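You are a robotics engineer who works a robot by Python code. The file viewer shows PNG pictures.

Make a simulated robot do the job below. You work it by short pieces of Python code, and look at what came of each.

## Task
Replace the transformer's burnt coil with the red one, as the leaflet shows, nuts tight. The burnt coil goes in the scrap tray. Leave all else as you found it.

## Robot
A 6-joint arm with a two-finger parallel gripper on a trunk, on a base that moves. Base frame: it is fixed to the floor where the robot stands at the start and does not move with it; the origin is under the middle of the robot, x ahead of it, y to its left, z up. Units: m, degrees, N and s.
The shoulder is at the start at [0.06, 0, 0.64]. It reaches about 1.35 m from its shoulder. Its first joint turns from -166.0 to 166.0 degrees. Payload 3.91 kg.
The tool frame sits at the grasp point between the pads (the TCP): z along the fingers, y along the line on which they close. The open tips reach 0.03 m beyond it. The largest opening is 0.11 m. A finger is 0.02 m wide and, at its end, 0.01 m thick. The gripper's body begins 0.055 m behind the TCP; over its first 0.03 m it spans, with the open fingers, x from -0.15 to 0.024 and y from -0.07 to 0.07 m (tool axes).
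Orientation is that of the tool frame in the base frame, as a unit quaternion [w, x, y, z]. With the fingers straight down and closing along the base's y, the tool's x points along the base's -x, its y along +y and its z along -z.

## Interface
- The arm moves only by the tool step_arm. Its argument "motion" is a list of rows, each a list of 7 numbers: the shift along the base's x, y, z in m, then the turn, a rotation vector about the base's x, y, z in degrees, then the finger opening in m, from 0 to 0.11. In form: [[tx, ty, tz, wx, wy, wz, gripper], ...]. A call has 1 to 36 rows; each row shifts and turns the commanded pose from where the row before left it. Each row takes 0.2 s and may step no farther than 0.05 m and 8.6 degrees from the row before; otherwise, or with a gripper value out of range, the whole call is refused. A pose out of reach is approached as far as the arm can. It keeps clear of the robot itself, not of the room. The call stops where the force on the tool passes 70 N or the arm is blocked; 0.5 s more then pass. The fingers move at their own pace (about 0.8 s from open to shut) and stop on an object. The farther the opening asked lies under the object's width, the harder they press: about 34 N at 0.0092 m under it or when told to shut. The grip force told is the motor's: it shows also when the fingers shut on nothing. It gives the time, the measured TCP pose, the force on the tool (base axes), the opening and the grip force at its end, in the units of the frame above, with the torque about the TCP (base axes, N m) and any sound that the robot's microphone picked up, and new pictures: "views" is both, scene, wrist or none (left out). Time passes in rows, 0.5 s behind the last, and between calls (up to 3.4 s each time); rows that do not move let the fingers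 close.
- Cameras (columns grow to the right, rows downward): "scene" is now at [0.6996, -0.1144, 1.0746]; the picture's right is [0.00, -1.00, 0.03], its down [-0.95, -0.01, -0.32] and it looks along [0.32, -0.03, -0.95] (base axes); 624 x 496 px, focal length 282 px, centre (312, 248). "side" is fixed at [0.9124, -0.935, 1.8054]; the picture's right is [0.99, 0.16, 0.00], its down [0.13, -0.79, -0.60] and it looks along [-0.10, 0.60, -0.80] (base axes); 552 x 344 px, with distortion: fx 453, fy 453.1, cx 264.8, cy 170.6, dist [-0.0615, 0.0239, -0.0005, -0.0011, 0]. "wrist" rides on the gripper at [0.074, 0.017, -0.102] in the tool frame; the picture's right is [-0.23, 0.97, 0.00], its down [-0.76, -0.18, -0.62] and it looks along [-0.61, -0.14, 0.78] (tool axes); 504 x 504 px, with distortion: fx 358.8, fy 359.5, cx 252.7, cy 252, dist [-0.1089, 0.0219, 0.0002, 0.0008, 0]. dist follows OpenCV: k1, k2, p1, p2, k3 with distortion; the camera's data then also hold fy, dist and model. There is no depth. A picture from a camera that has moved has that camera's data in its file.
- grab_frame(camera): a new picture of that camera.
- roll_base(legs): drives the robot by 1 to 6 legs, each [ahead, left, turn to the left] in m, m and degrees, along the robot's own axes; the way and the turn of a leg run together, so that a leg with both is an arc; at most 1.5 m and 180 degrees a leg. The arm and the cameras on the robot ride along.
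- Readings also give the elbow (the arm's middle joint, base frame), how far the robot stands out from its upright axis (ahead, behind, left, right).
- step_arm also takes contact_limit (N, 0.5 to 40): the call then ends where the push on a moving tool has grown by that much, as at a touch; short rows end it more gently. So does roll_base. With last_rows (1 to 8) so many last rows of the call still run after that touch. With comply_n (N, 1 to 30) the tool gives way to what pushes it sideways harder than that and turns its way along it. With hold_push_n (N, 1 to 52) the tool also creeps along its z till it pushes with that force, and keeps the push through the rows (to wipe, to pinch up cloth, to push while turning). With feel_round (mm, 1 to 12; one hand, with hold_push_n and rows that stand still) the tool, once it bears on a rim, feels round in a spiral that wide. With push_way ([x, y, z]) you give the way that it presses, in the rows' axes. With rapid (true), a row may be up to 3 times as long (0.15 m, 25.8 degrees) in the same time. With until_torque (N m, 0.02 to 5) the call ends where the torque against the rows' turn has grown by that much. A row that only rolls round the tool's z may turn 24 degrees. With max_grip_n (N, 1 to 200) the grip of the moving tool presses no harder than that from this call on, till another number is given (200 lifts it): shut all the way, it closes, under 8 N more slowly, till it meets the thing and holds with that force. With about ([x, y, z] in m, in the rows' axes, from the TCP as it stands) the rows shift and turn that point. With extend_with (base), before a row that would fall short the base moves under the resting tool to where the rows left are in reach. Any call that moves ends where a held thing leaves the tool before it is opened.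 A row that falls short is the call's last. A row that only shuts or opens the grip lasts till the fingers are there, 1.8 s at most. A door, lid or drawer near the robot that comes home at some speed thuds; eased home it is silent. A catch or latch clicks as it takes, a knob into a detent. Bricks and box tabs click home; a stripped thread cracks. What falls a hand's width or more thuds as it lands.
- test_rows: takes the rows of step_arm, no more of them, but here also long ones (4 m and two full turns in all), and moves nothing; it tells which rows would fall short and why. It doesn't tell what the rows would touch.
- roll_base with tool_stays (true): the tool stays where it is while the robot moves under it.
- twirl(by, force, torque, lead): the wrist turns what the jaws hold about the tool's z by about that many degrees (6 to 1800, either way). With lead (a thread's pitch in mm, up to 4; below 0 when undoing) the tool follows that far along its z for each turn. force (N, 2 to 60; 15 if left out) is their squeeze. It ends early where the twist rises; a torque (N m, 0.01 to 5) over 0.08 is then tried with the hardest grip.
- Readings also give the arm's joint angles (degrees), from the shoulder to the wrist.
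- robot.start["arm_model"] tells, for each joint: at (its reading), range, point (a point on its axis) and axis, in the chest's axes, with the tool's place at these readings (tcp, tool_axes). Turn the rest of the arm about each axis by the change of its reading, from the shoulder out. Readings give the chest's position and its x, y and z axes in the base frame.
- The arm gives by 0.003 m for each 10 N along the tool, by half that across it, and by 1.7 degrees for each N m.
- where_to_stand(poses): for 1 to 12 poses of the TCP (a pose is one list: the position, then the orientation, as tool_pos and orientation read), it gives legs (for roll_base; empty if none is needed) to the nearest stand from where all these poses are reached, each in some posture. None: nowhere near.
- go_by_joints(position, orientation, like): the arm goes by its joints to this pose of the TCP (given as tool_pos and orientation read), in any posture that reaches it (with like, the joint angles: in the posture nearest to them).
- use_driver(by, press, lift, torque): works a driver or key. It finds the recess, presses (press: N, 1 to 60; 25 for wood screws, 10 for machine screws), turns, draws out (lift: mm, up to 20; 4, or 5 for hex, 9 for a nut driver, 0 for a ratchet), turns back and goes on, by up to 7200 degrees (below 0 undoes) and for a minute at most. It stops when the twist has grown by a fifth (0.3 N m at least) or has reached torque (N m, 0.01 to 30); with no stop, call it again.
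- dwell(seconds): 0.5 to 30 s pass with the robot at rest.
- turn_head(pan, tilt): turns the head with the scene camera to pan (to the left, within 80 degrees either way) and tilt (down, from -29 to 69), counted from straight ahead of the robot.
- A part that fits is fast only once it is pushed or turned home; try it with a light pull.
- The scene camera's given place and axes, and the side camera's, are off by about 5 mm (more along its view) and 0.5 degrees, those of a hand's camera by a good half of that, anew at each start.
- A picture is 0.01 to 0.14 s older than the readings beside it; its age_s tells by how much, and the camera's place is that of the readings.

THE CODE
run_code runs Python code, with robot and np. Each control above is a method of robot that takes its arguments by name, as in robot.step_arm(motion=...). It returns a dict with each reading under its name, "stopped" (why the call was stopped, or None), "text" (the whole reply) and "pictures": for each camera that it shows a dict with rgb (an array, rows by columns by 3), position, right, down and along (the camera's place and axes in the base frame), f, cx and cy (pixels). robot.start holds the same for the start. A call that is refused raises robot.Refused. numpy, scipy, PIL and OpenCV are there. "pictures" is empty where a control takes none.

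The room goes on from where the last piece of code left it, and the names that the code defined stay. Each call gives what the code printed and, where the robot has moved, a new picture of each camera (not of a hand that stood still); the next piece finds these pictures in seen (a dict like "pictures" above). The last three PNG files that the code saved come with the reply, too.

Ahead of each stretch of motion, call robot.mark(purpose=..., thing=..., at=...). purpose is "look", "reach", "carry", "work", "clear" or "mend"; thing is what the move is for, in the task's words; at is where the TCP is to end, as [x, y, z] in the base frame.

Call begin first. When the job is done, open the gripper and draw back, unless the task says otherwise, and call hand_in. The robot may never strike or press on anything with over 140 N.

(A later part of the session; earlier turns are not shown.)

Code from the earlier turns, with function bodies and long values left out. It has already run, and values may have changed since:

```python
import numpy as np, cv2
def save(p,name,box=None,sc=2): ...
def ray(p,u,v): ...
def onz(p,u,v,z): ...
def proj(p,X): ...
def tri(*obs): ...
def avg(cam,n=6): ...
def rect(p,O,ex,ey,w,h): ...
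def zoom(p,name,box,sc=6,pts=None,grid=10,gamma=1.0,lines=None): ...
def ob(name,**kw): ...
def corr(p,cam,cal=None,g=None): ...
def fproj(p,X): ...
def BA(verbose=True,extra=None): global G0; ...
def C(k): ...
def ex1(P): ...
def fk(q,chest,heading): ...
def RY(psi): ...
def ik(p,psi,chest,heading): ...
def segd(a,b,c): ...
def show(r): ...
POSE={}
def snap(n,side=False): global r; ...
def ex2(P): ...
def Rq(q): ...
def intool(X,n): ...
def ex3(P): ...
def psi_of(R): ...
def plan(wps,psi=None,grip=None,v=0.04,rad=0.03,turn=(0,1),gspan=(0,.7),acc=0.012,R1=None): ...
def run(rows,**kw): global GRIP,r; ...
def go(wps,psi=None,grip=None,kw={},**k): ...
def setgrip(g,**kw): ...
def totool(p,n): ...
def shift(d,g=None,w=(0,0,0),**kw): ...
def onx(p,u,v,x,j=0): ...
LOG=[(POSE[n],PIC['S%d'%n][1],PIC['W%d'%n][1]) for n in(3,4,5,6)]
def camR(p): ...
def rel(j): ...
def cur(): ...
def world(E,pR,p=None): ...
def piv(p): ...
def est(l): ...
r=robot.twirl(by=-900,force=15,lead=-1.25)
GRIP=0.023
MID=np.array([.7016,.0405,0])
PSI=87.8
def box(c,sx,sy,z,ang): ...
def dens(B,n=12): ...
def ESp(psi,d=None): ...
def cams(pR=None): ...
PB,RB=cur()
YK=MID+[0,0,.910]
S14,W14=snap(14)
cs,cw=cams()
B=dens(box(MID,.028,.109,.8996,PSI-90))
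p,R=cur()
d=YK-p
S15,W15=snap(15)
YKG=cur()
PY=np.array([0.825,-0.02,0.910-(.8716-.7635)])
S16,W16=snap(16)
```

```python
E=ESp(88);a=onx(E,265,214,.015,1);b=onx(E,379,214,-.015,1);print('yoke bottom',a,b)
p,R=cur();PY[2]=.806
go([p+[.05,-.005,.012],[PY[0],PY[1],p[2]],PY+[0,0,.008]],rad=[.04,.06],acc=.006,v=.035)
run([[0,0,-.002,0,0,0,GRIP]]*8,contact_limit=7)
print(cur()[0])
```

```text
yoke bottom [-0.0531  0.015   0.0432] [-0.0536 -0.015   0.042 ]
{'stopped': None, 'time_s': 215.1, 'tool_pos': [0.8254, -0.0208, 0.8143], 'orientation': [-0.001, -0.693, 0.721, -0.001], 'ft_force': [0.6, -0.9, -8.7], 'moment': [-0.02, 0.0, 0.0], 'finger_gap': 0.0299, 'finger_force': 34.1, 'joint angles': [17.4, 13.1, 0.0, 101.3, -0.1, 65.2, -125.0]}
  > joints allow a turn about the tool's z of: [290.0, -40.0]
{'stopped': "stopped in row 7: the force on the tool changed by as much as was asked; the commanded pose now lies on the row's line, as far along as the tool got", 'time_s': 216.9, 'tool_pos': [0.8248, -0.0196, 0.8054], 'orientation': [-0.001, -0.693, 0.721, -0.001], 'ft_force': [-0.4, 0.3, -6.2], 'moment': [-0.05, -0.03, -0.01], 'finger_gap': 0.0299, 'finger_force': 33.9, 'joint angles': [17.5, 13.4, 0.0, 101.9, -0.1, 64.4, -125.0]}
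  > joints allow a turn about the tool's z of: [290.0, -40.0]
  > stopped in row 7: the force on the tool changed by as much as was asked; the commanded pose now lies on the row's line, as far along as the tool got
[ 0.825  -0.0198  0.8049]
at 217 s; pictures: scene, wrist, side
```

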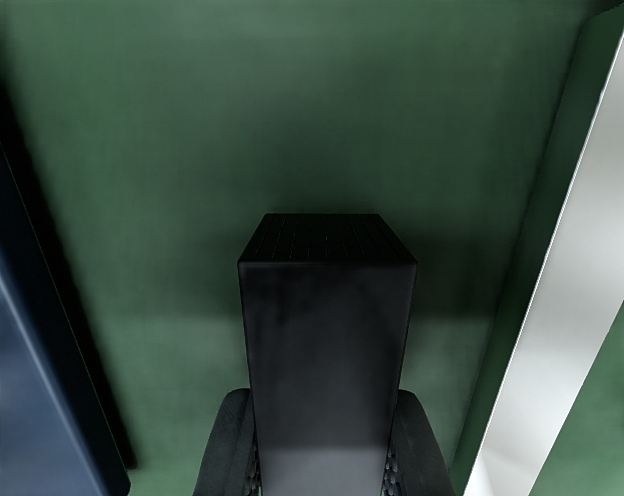

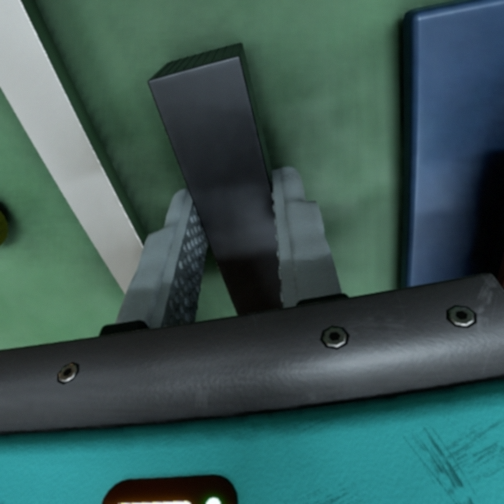

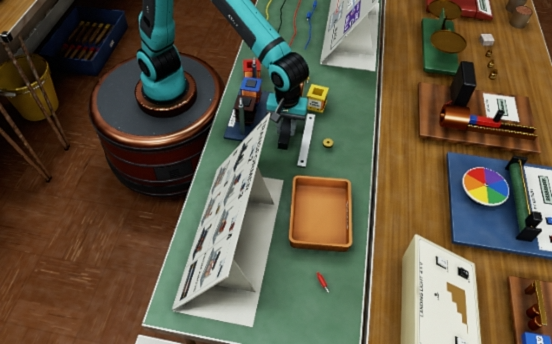

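```python
PY,RYk=cur()
robot.mark(purpose='clear',thing='yoke',at=(PY+[0,0,.03]).tolist())
setgrip(0.044)
LEG=np.array([.7001,.0008,0]);BC=LEG+[0,0,.880]
robot.mark(purpose='reach',thing='burnt coil',at=BC.tolist())
go([PY+[0,0,.125],BC+[.03,-.003,.075],BC+[0,0,.07],BC+[0,0,.028]],psi=PSI,grip=.074,gspan=(.2,.7),rad=[.08,.03,.03],turn=(.1,.9),acc=.008)
S17,W17=snap(17);print(cur()[0],psi_of(cur()[1]))
cs,cw=cams()
Ls=[dens(box(LEG,.056,.056,.8653,PSI-90)),dens(box(LEG,.029,.029,.8686,PSI-90))]
zoom(S17,'a.png',(180,120,460,496),4,lines=[fproj(cs,B) for B in Ls],gamma=.6,grid=20)
zoom(W17,'b.png',(100,0,400,330),4,lines=[fproj(cw,B) for B in Ls],gamma=.6,grid=20)
```

```text
{'stopped': None, 'time_s': 217.5, 'tool_pos': [0.8244, -0.0196, 0.8053], 'orientation': [-0.001, -0.693, 0.721, -0.001], 'ft_force': [0.5, -0.8, 0.8], 'moment': [-0.01, 0.0, 0.0], 'finger_gap': 0.044, 'finger_force': 0.1, 'joint angles': [17.5, 13.4, 0.0, 101.9, 0.0, 64.4, -125.0]}
  > mean force: [-0.22, -0.12, -2.5]
  > joints allow a turn about the tool's z of: [290.0, -40.0]
{'stopped': None, 'time_s': 220.4, 'tool_pos': [0.7004, 0.0001, 0.9099], 'orientation': [0.0, -0.695, 0.719, 0.001], 'ft_force': [-0.6, -0.1, -0.2], 'moment': [0.0, -0.01, -0.01], 'finger_gap': 0.074, 'finger_force': 0.0, 'joint angles': [23.3, 0.7, 0.0, 106.3, 0.1, 73.0, -131.4]}
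  > joints allow a turn about the tool's z of: [300.0, -40.0]
[0.7001 0.0002 0.9099] 88.089774097073
at 220 s; pictures: scene, wrist, side, a.png, b.png
```

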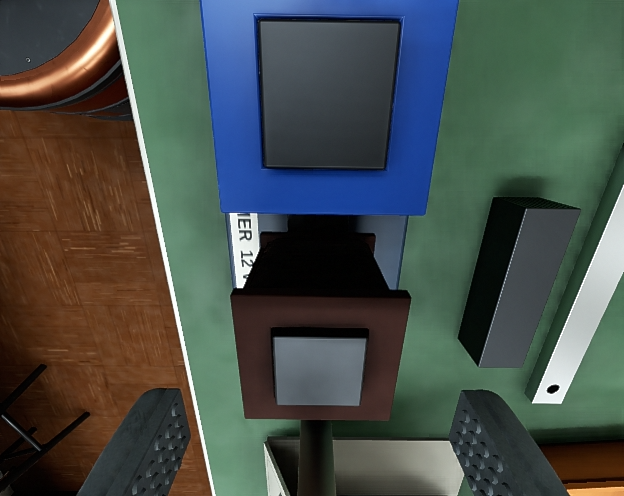

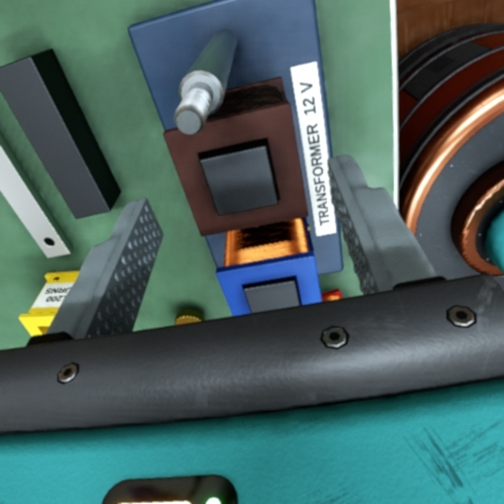

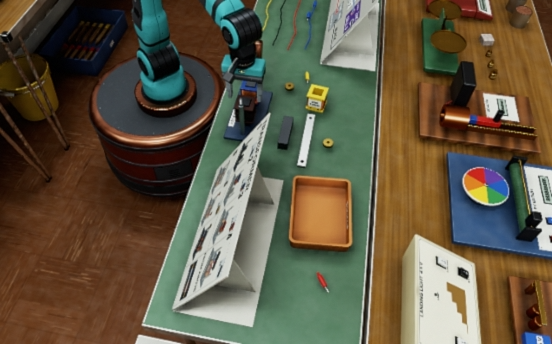

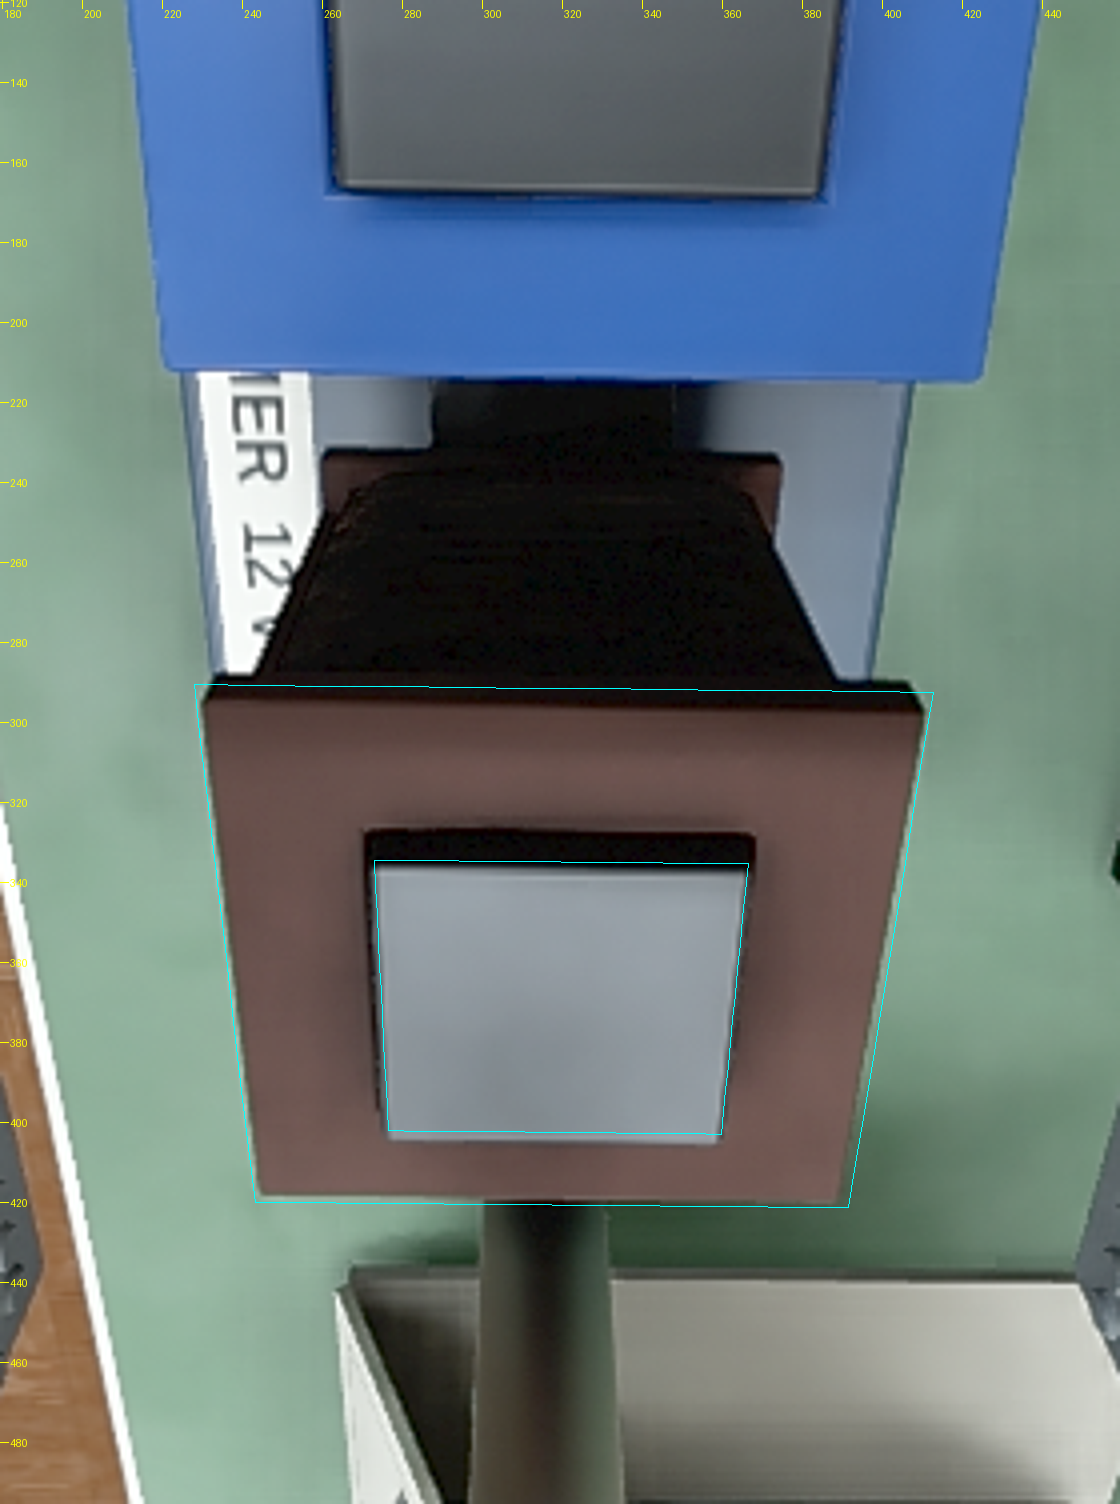

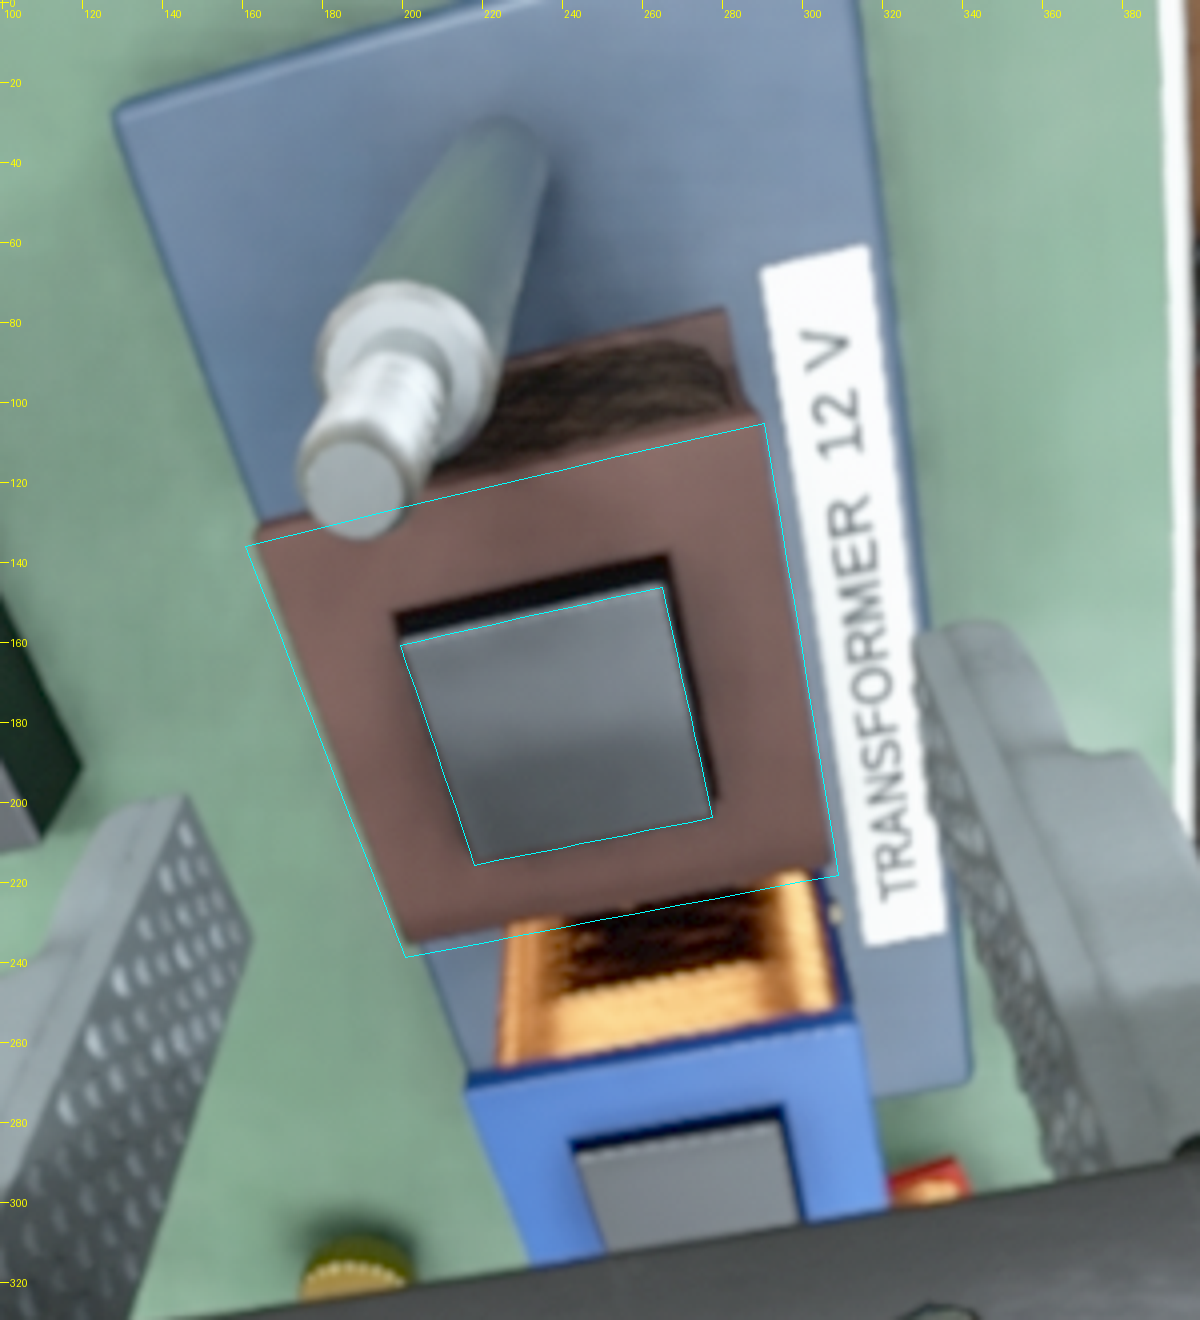

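```python
LEG=np.array([.7001,.0001,0]);BC=LEG+[0,0,.880]
p,R=cur();d=BC-p
run([list(d/6)+[0,0,-.05,g] for g in(.074,.074,.074,.070,.066,.066)],contact_limit=6)
assert r['stopped'] is None
setgrip(0.046)
S18,W18=snap(18);BCG=cur();print(cur()[0],psi_of(cur()[1]))
robot.mark(purpose='carry',thing='burnt coil',at=[.97,-.25,.84])
run([[0,0,.005,0,0,0,GRIP]]*13,contact_limit=15)
S19,W19=snap(19);BCUP=cur();print(cur()[0],psi_of(cur()[1]))
save(np.hstack([S18['rgb'],S19['rgb']]),'a.png',sc=1.4)
```

```text
{'stopped': None, 'time_s': 222.3, 'tool_pos': [0.7006, -0.0006, 0.8787], 'orientation': [0.001, -0.692, 0.722, 0.002], 'ft_force': [0.5, -0.6, -0.1], 'moment': [-0.02, -0.02, 0.0], 'finger_gap': 0.0659, 'finger_force': 0.1, 'joint angles': [23.3, 1.4, 0.0, 108.7, 0.1, 70.0, -130.8]}
  > joints allow a turn about the tool's z of: [300.0, -40.0]
{'stopped': None, 'time_s': 222.9, 'tool_pos': [0.7002, -0.0002, 0.8784], 'orientation': [-0.002, -0.692, 0.722, -0.001], 'ft_force': [0.9, 0.4, 1.3], 'moment': [0.04, -0.06, 0.01], 'finger_gap': 0.0557, 'finger_force': 32.7, 'joint angles': [23.2, 1.3, 0.0, 108.8, -0.2, 69.6, -130.6]}
  > mean force: [0.32, -0.3, 0.62]
  > joints allow a turn about the tool's z of: [300.0, -40.0]
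[0.6999 0.0002 0.8792] 87.5829652115504
{'stopped': None, 'time_s': 226.3, 'tool_pos': [0.6996, 0.0007, 0.944], 'orientation': [-0.002, -0.692, 0.722, -0.001], 'ft_force': [0.3, 0.5, -3.0], 'moment': [0.03, 0.0, 0.0], 'finger_gap': 0.0557, 'finger_force': 32.7, 'joint angles': [23.1, 0.0, 0.0, 103.4, -0.3, 76.4, -130.6]}
  > joints allow a turn about the tool's z of: [300.0, -40.0]
[0.7002 0.0006 0.9441] 87.57737497506216
at 226 s; pictures: scene, wrist, side, a.png
```

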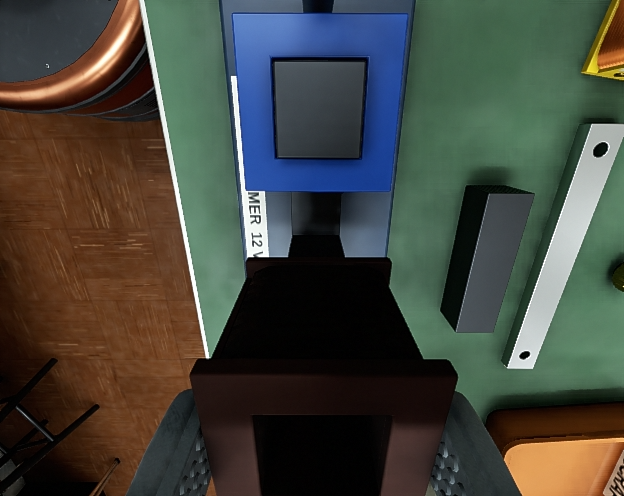

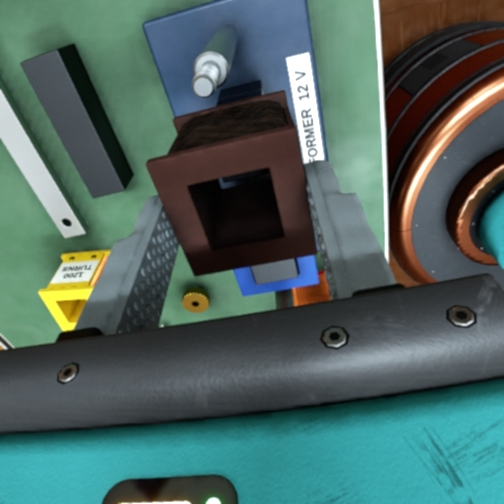

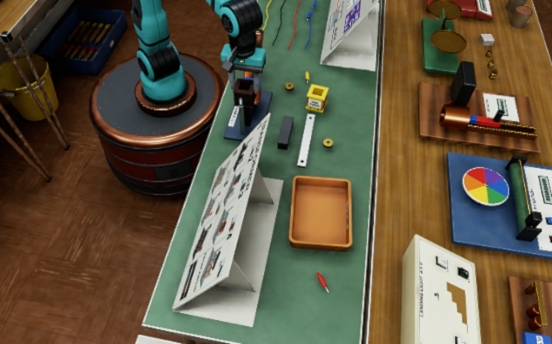

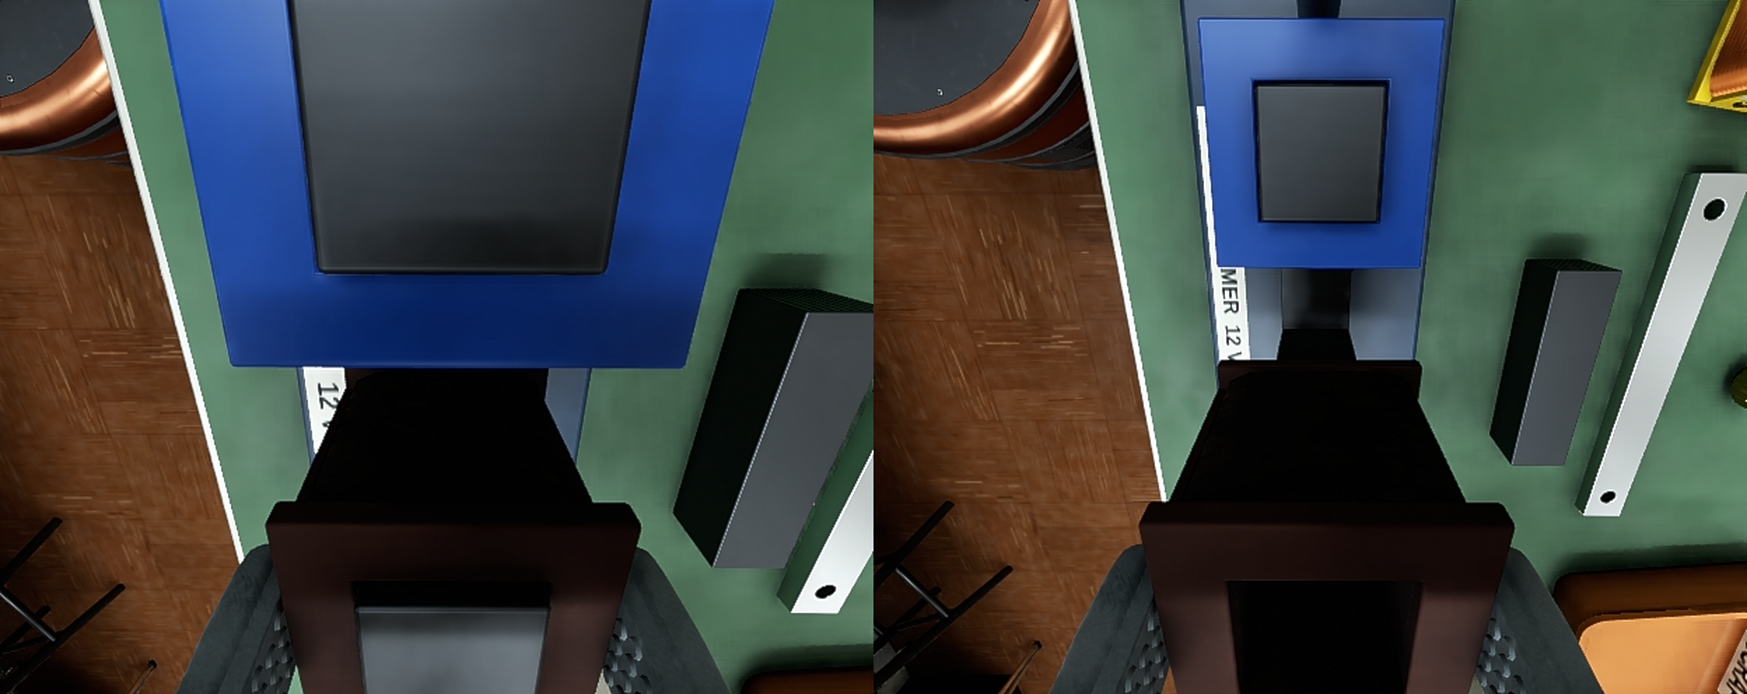

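```python
E=ESp(88);print('coil bottom',onx(E,248,257.5,.028,1),onx(E,388,257.5,-.028,1),'top',onx(E,191,373,.028,1),onx(E,458,374,-.028,1))
cs10=cams(est([l for l in LOG if l[0] is POSE[10]][0]))[0];cs19=cams()[0]
Dc=C('D1');S0c=C('S0')
for z in(.79,.80,.81):
    print(z,onz(cs19,560,437,z),onz(cs10,520,445,z),onz(S0c,368,130,z),onz(Dc,322,177.5,z))
PT_=np.array([.968,-.243,.838])
p,R=cur()
rows=plan([p+[0,0,.022],p+[.07,0,.028],[.93,-.05,.965],[PT_[0],PT_[1],.925],PT_+[0,0,.03]],rad=[.015,.03,.1,.04],acc=.008)
ch=np.array(r['chest position']);X=p.copy()
edge=np.r_[np.linspace([.801,-.187,1.027],[.787,-.606,1.027],60),np.linspace([.801,-.187,1.027],[.651,-.181,.765],60)]
for row in rows+[[0,0,-.03]]:
    X=X+row[:3];q=ik(X,88,ch,-19.9);P,T=fk(q,ch,-19.9)
    wc=X+T@[.085,.02,-.115]
    print(X,'fore',min(segd(P[4],P[5],c) for c in edge).round(3),'hand',min(segd(P[5],X-[0,0,.07],c) for c in edge).round(3),'wcam',np.linalg.norm(edge-wc,axis=1).min().round(3))
save(avg('side'),'a.png',box=(120,0,400,260),sc=5)
```

```text
coil bottom [-0.0272  0.028   0.073 ] [-0.0271 -0.028   0.0739] top [-0.0257  0.028   0.0158] [-0.0267 -0.028   0.015 ]
0.79 [ 0.9282 -0.2063  0.79  ] [ 0.9482 -0.2025  0.79  ] [ 0.9522 -0.189   0.79  ] [ 0.9472 -0.1798  0.79  ]
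0.8 [ 0.9158 -0.191   0.8   ] [ 0.934  -0.1906  0.8   ] [ 0.9432 -0.1862  0.8   ] [ 0.9468 -0.1873  0.8   ]
0.81 [ 0.9034 -0.1758  0.81  ] [ 0.9197 -0.1787  0.81  ] [ 0.9343 -0.1835  0.81  ] [ 0.9465 -0.1947  0.81  ]
[0.7002 0.0006 0.9478] fore 0.247 hand 0.184 wcam 0.162
[0.7016 0.0006 0.9588] fore 0.253 hand 0.185 wcam 0.165
[0.7168 0.0006 0.9675] fore 0.252 hand 0.185 wcam 0.159
[0.7428 0.0005 0.9697] fore 0.246 hand 0.185 wcam 0.143
[ 0.7762 -0.0028  0.9712] fore 0.238 hand 0.183 wcam 0.126
[ 0.8121 -0.0127  0.9702] fore 0.229 hand 0.175 wcam 0.108
[ 0.8476 -0.0239  0.9687] fore 0.224 hand 0.17 wcam 0.1
[ 0.8818 -0.0384  0.9664] fore 0.222 hand 0.169 wcam 0.102
[ 0.9111 -0.0609  0.9623] fore 0.218 hand 0.167 wcam 0.109
[ 0.9324 -0.0908  0.9564] fore 0.208 hand 0.163 wcam 0.118
[ 0.9446 -0.1252  0.9494] fore 0.191 hand 0.156 wcam 0.127
[ 0.9519 -0.161   0.942 ] fore 0.17 hand 0.153 wcam 0.133
[ 0.9589 -0.1969  0.9346] fore 0.15 hand 0.158 wcam 0.14
[ 0.9649 -0.2274  0.9229] fore 0.129 hand 0.165 wcam 0.145
[ 0.9676 -0.241   0.9014] fore 0.111 hand 0.168 wcam 0.149
[ 0.968  -0.243   0.8829] fore 0.101 hand 0.169 wcam 0.151
[ 0.968  -0.243   0.8717] fore 0.095 hand 0.169 wcam 0.154
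[ 0.968 -0.243  0.868] fore 0.094 hand 0.169 wcam 0.155
[ 0.968 -0.243  0.838] fore 0.082 hand 0.169 wcam 0.166
at 226 s; pictures: a.png
```

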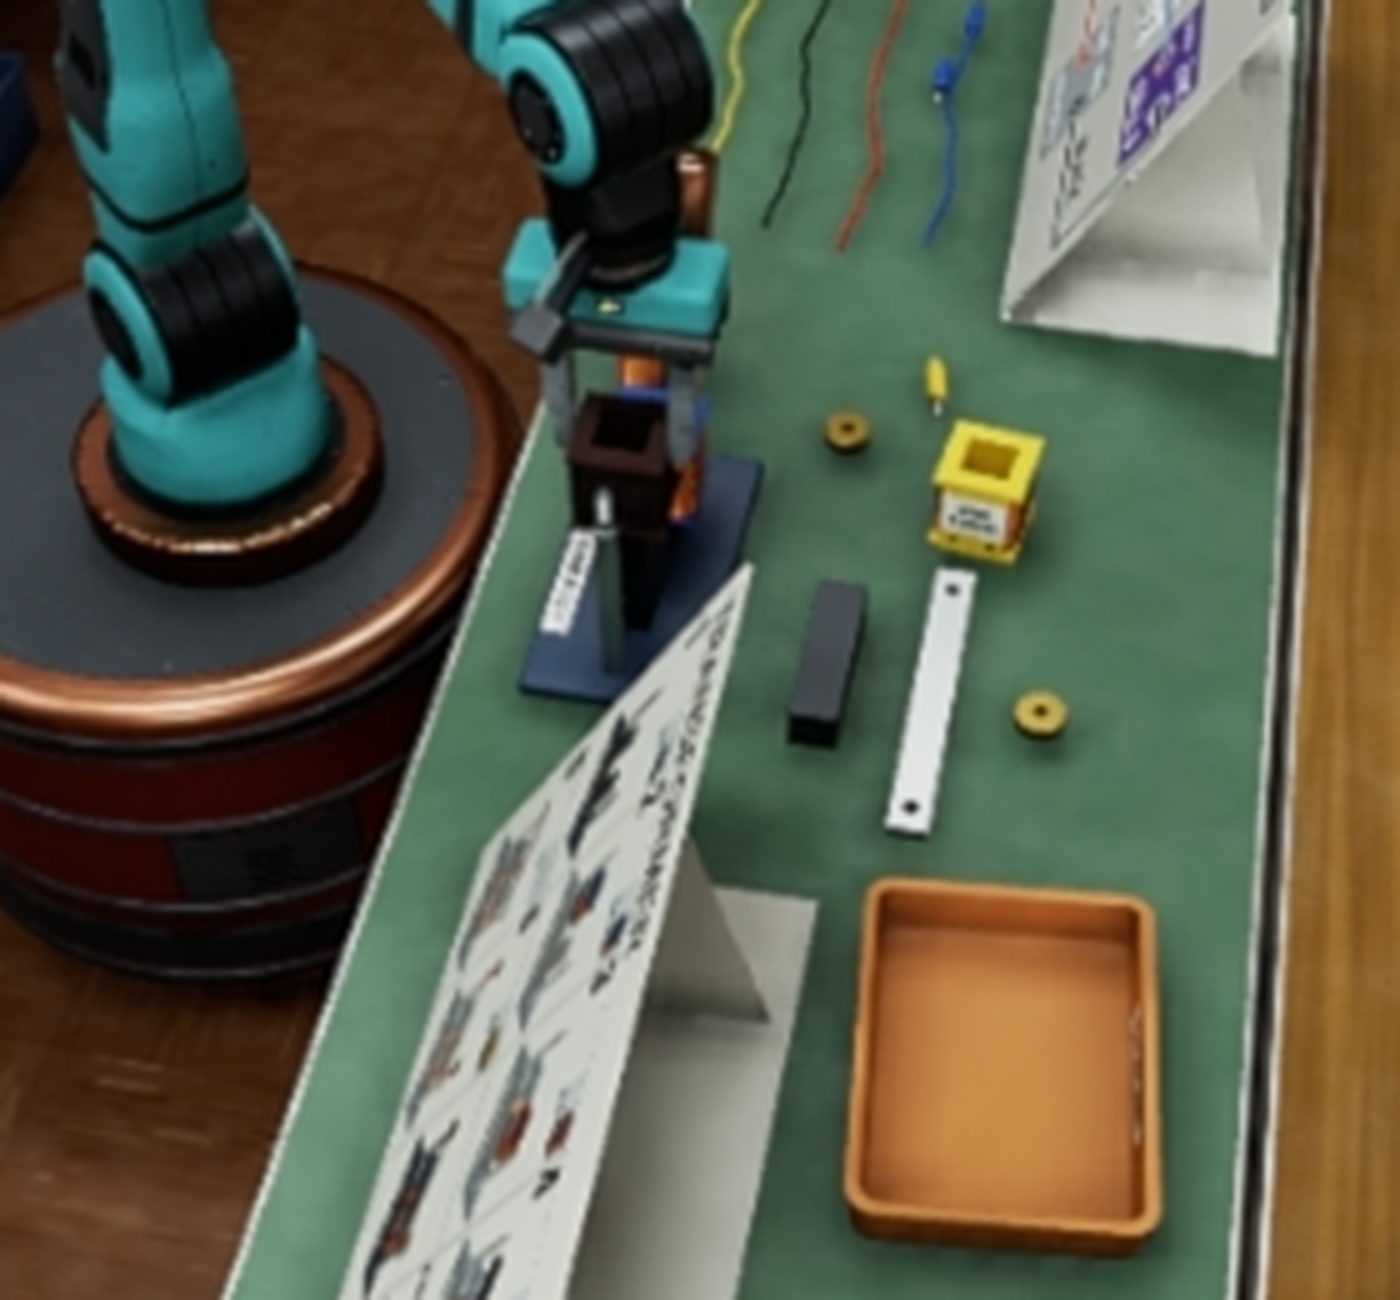

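```python
PT_=np.array([.968,-.238,.8395])
robot.mark(purpose='carry',thing='burnt coil',at=PT_.tolist())
p,R=cur()
go([p+[0,0,.022],p+[.07,0,.028],[.93,-.05,.965],[PT_[0],PT_[1],.925],PT_+[0,0,.022]],rad=[.015,.03,.1,.035],acc=.008)
print(cur()[0])
save(avg('side'),'a.png',box=(150,0,430,260),sc=5)
```

```text
{'stopped': None, 'time_s': 230.7, 'tool_pos': [0.9697, -0.2383, 0.8605], 'orientation': [0.0, -0.692, 0.722, -0.002], 'ft_force': [0.2, -0.3, -3.5], 'moment': [-0.01, -0.04, 0.02], 'finger_gap': 0.0557, 'finger_force': 32.2, 'joint angles': [22.7, 37.4, 0.0, 58.5, 0.0, 83.6, -130.2]}
  > joints allow a turn about the tool's z of: [300.0, -40.0]
[ 0.9691 -0.2387  0.8609]
at 231 s; pictures: scene, wrist, side, a.png
```

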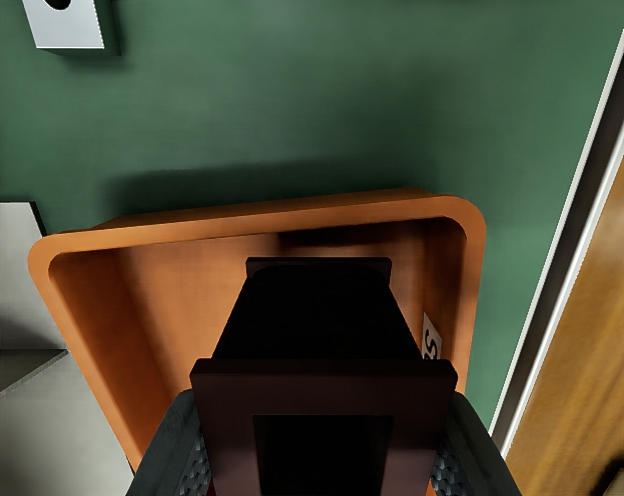

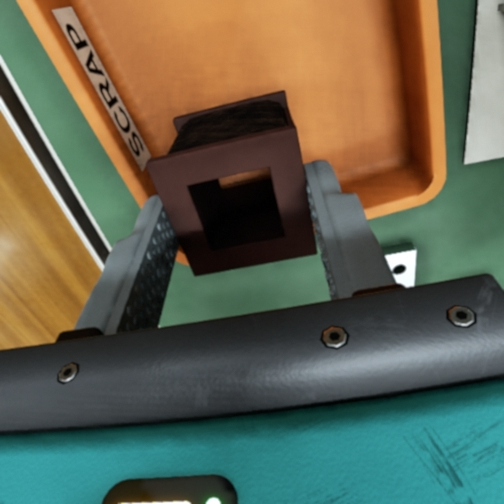

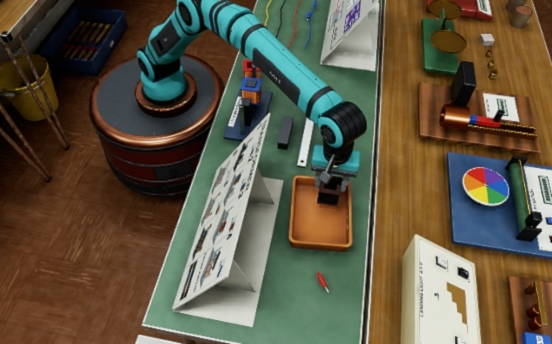

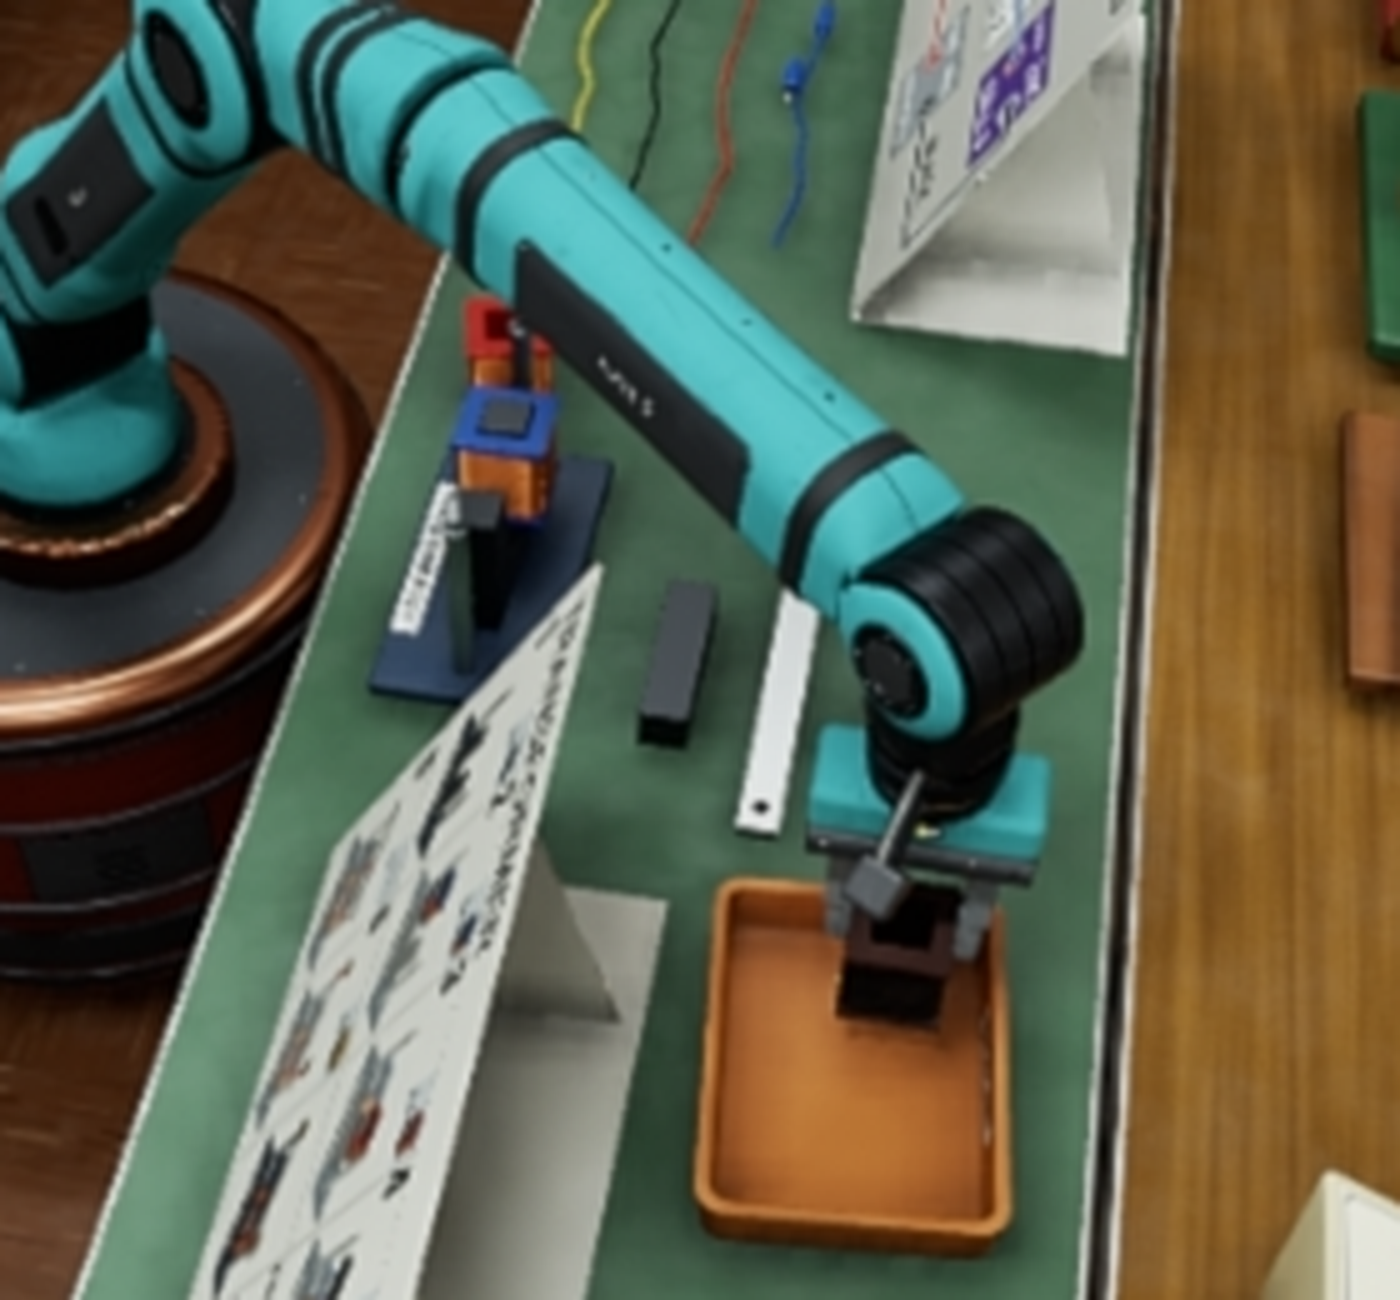

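```python
run([[0,0,-.005,0,0,0,GRIP]]*3+[[0,0,-.002,0,0,0,GRIP]]*7,contact_limit=4)
print(cur()[0])
cs6=cams(est(LOG[3]))[0]
Q=np.array([onz(cs6,*uv,.8213) for uv in[(328,5),(439,51),(390.5,166.5),(292.5,132)]]);print(Q,Q.mean(0),[np.degrees(np.arctan2(*(Q[i-1]-Q[i])[1::-1])).round(1) for i in range(4)])
if r['stopped'] and cur()[0][2]<.845:
    robot.mark(purpose='clear',thing='burnt coil',at=(cur()[0]+[0,0,.04]).tolist())
    setgrip(0.072)
```

```text
{'stopped': "stopped in row 9: the force on the tool changed by as much as was asked; the commanded pose now lies on the row's line, as far along as the tool got", 'time_s': 233.0, 'tool_pos': [0.9679, -0.2373, 0.8404], 'orientation': [-0.001, -0.692, 0.722, -0.002], 'ft_force': [0.4, 0.5, 0.3], 'moment': [-0.04, 0.0, 0.01], 'finger_gap': 0.0557, 'finger_force': 32.4, 'joint angles': [22.6, 37.3, 0.0, 60.8, -0.1, 81.4, -130.2]}
  > joints allow a turn about the tool's z of: [300.0, -40.0]
  > stopped in row 9: the force on the tool changed by as much as was asked; the commanded pose now lies on the row's line, as far along as the tool got
[ 0.9686 -0.2376  0.8406]
[[0.6463 0.2408 0.8213]
 [0.7005 0.2521 0.8213]
 [0.7117 0.1981 0.8213]
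 [0.6576 0.1868 0.8213]] [0.679  0.2195 0.8213] [np.float64(-78.2), np.float64(-168.2), np.float64(101.7), np.float64(11.8)]
{'stopped': None, 'time_s': 233.8, 'tool_pos': [0.9682, -0.2381, 0.8399], 'orientation': [0.0, -0.692, 0.722, -0.002], 'ft_force': [-0.9, -0.6, -1.0], 'moment': [0.01, -0.03, -0.01], 'finger_gap': 0.0715, 'finger_force': 0.0, 'joint angles': [22.7, 37.4, 0.0, 60.7, -0.1, 81.5, -130.2]}
  > mean force: [0.13, -0.03, -0.19]
  > joints allow a turn about the tool's z of: [300.0, -40.0]
at 234 s; pictures: scene, wrist, side
```

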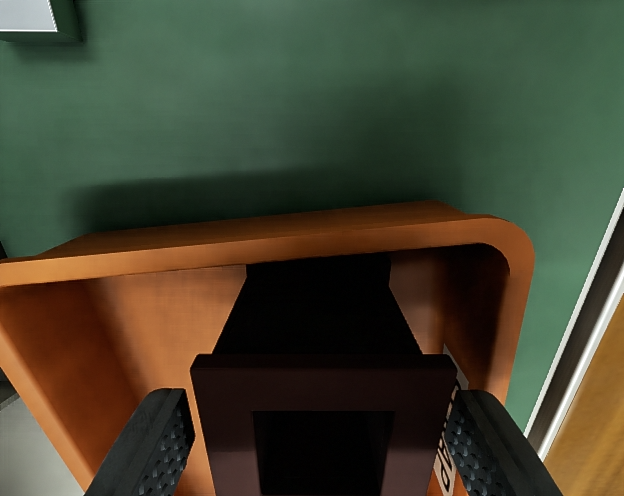

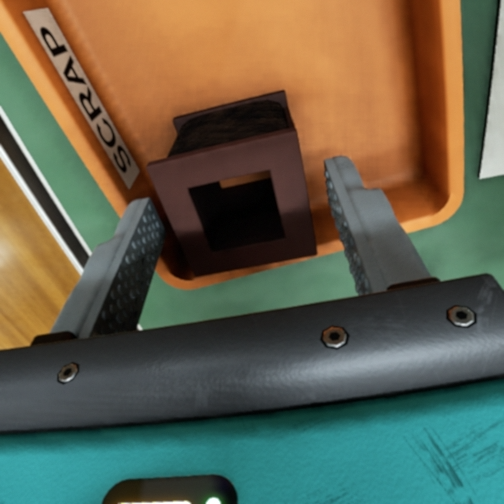

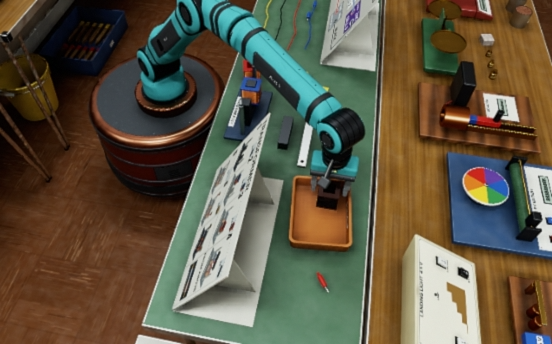

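```python
RC=np.array([.679,.2197,.837]);PSR=101.7
robot.mark(purpose='reach',thing='red coil',at=RC.tolist())
p,R=cur()
go([p+[0,0,.075],[.93,-.05,.965],[.74,.19,.985],RC+[0,0,.125],RC+[0,0,.035]],psi=PSR,grip=.074,rad=[.04,.1,.04,.03],turn=(.3,.85),acc=.01,v=.045)
S20,W20=snap(20);print(cur()[0],psi_of(cur()[1]))
cs,cw=cams()
Ls=[dens(box(RC,.056,.056,.8213,PSR-90)),dens(box(RC,.032,.032,.8213,PSR-90))]
zoom(S20,'a.png',(180,120,460,496),4,lines=[fproj(cs,B) for B in Ls],gamma=.7,grid=20)
zoom(W20,'b.png',(100,0,400,330),4,lines=[fproj(cw,B) for B in Ls],gamma=.7,grid=20)
save(avg('side'),'c.png',box=(190,0,330,140),sc=8)
```

```text
{'stopped': None, 'time_s': 239.1, 'tool_pos': [0.6805, 0.2208, 0.8733], 'orientation': [0.002, 0.775, -0.632, -0.003], 'ft_force': [-0.3, -0.3, 0.3], 'moment': [-0.01, 0.0, 0.01], 'finger_gap': 0.0745, 'finger_force': 0.2, 'joint angles': [4.2, -11.9, 0.0, 122.6, 0.0, 69.5, -125.8]}
  > joints allow a turn about the tool's z of: [290.0, -40.0]
[0.6802 0.2207 0.873 ] 101.67151038809165
at 239 s; pictures: scene, wrist, side, a.png, b.png, c.png
```

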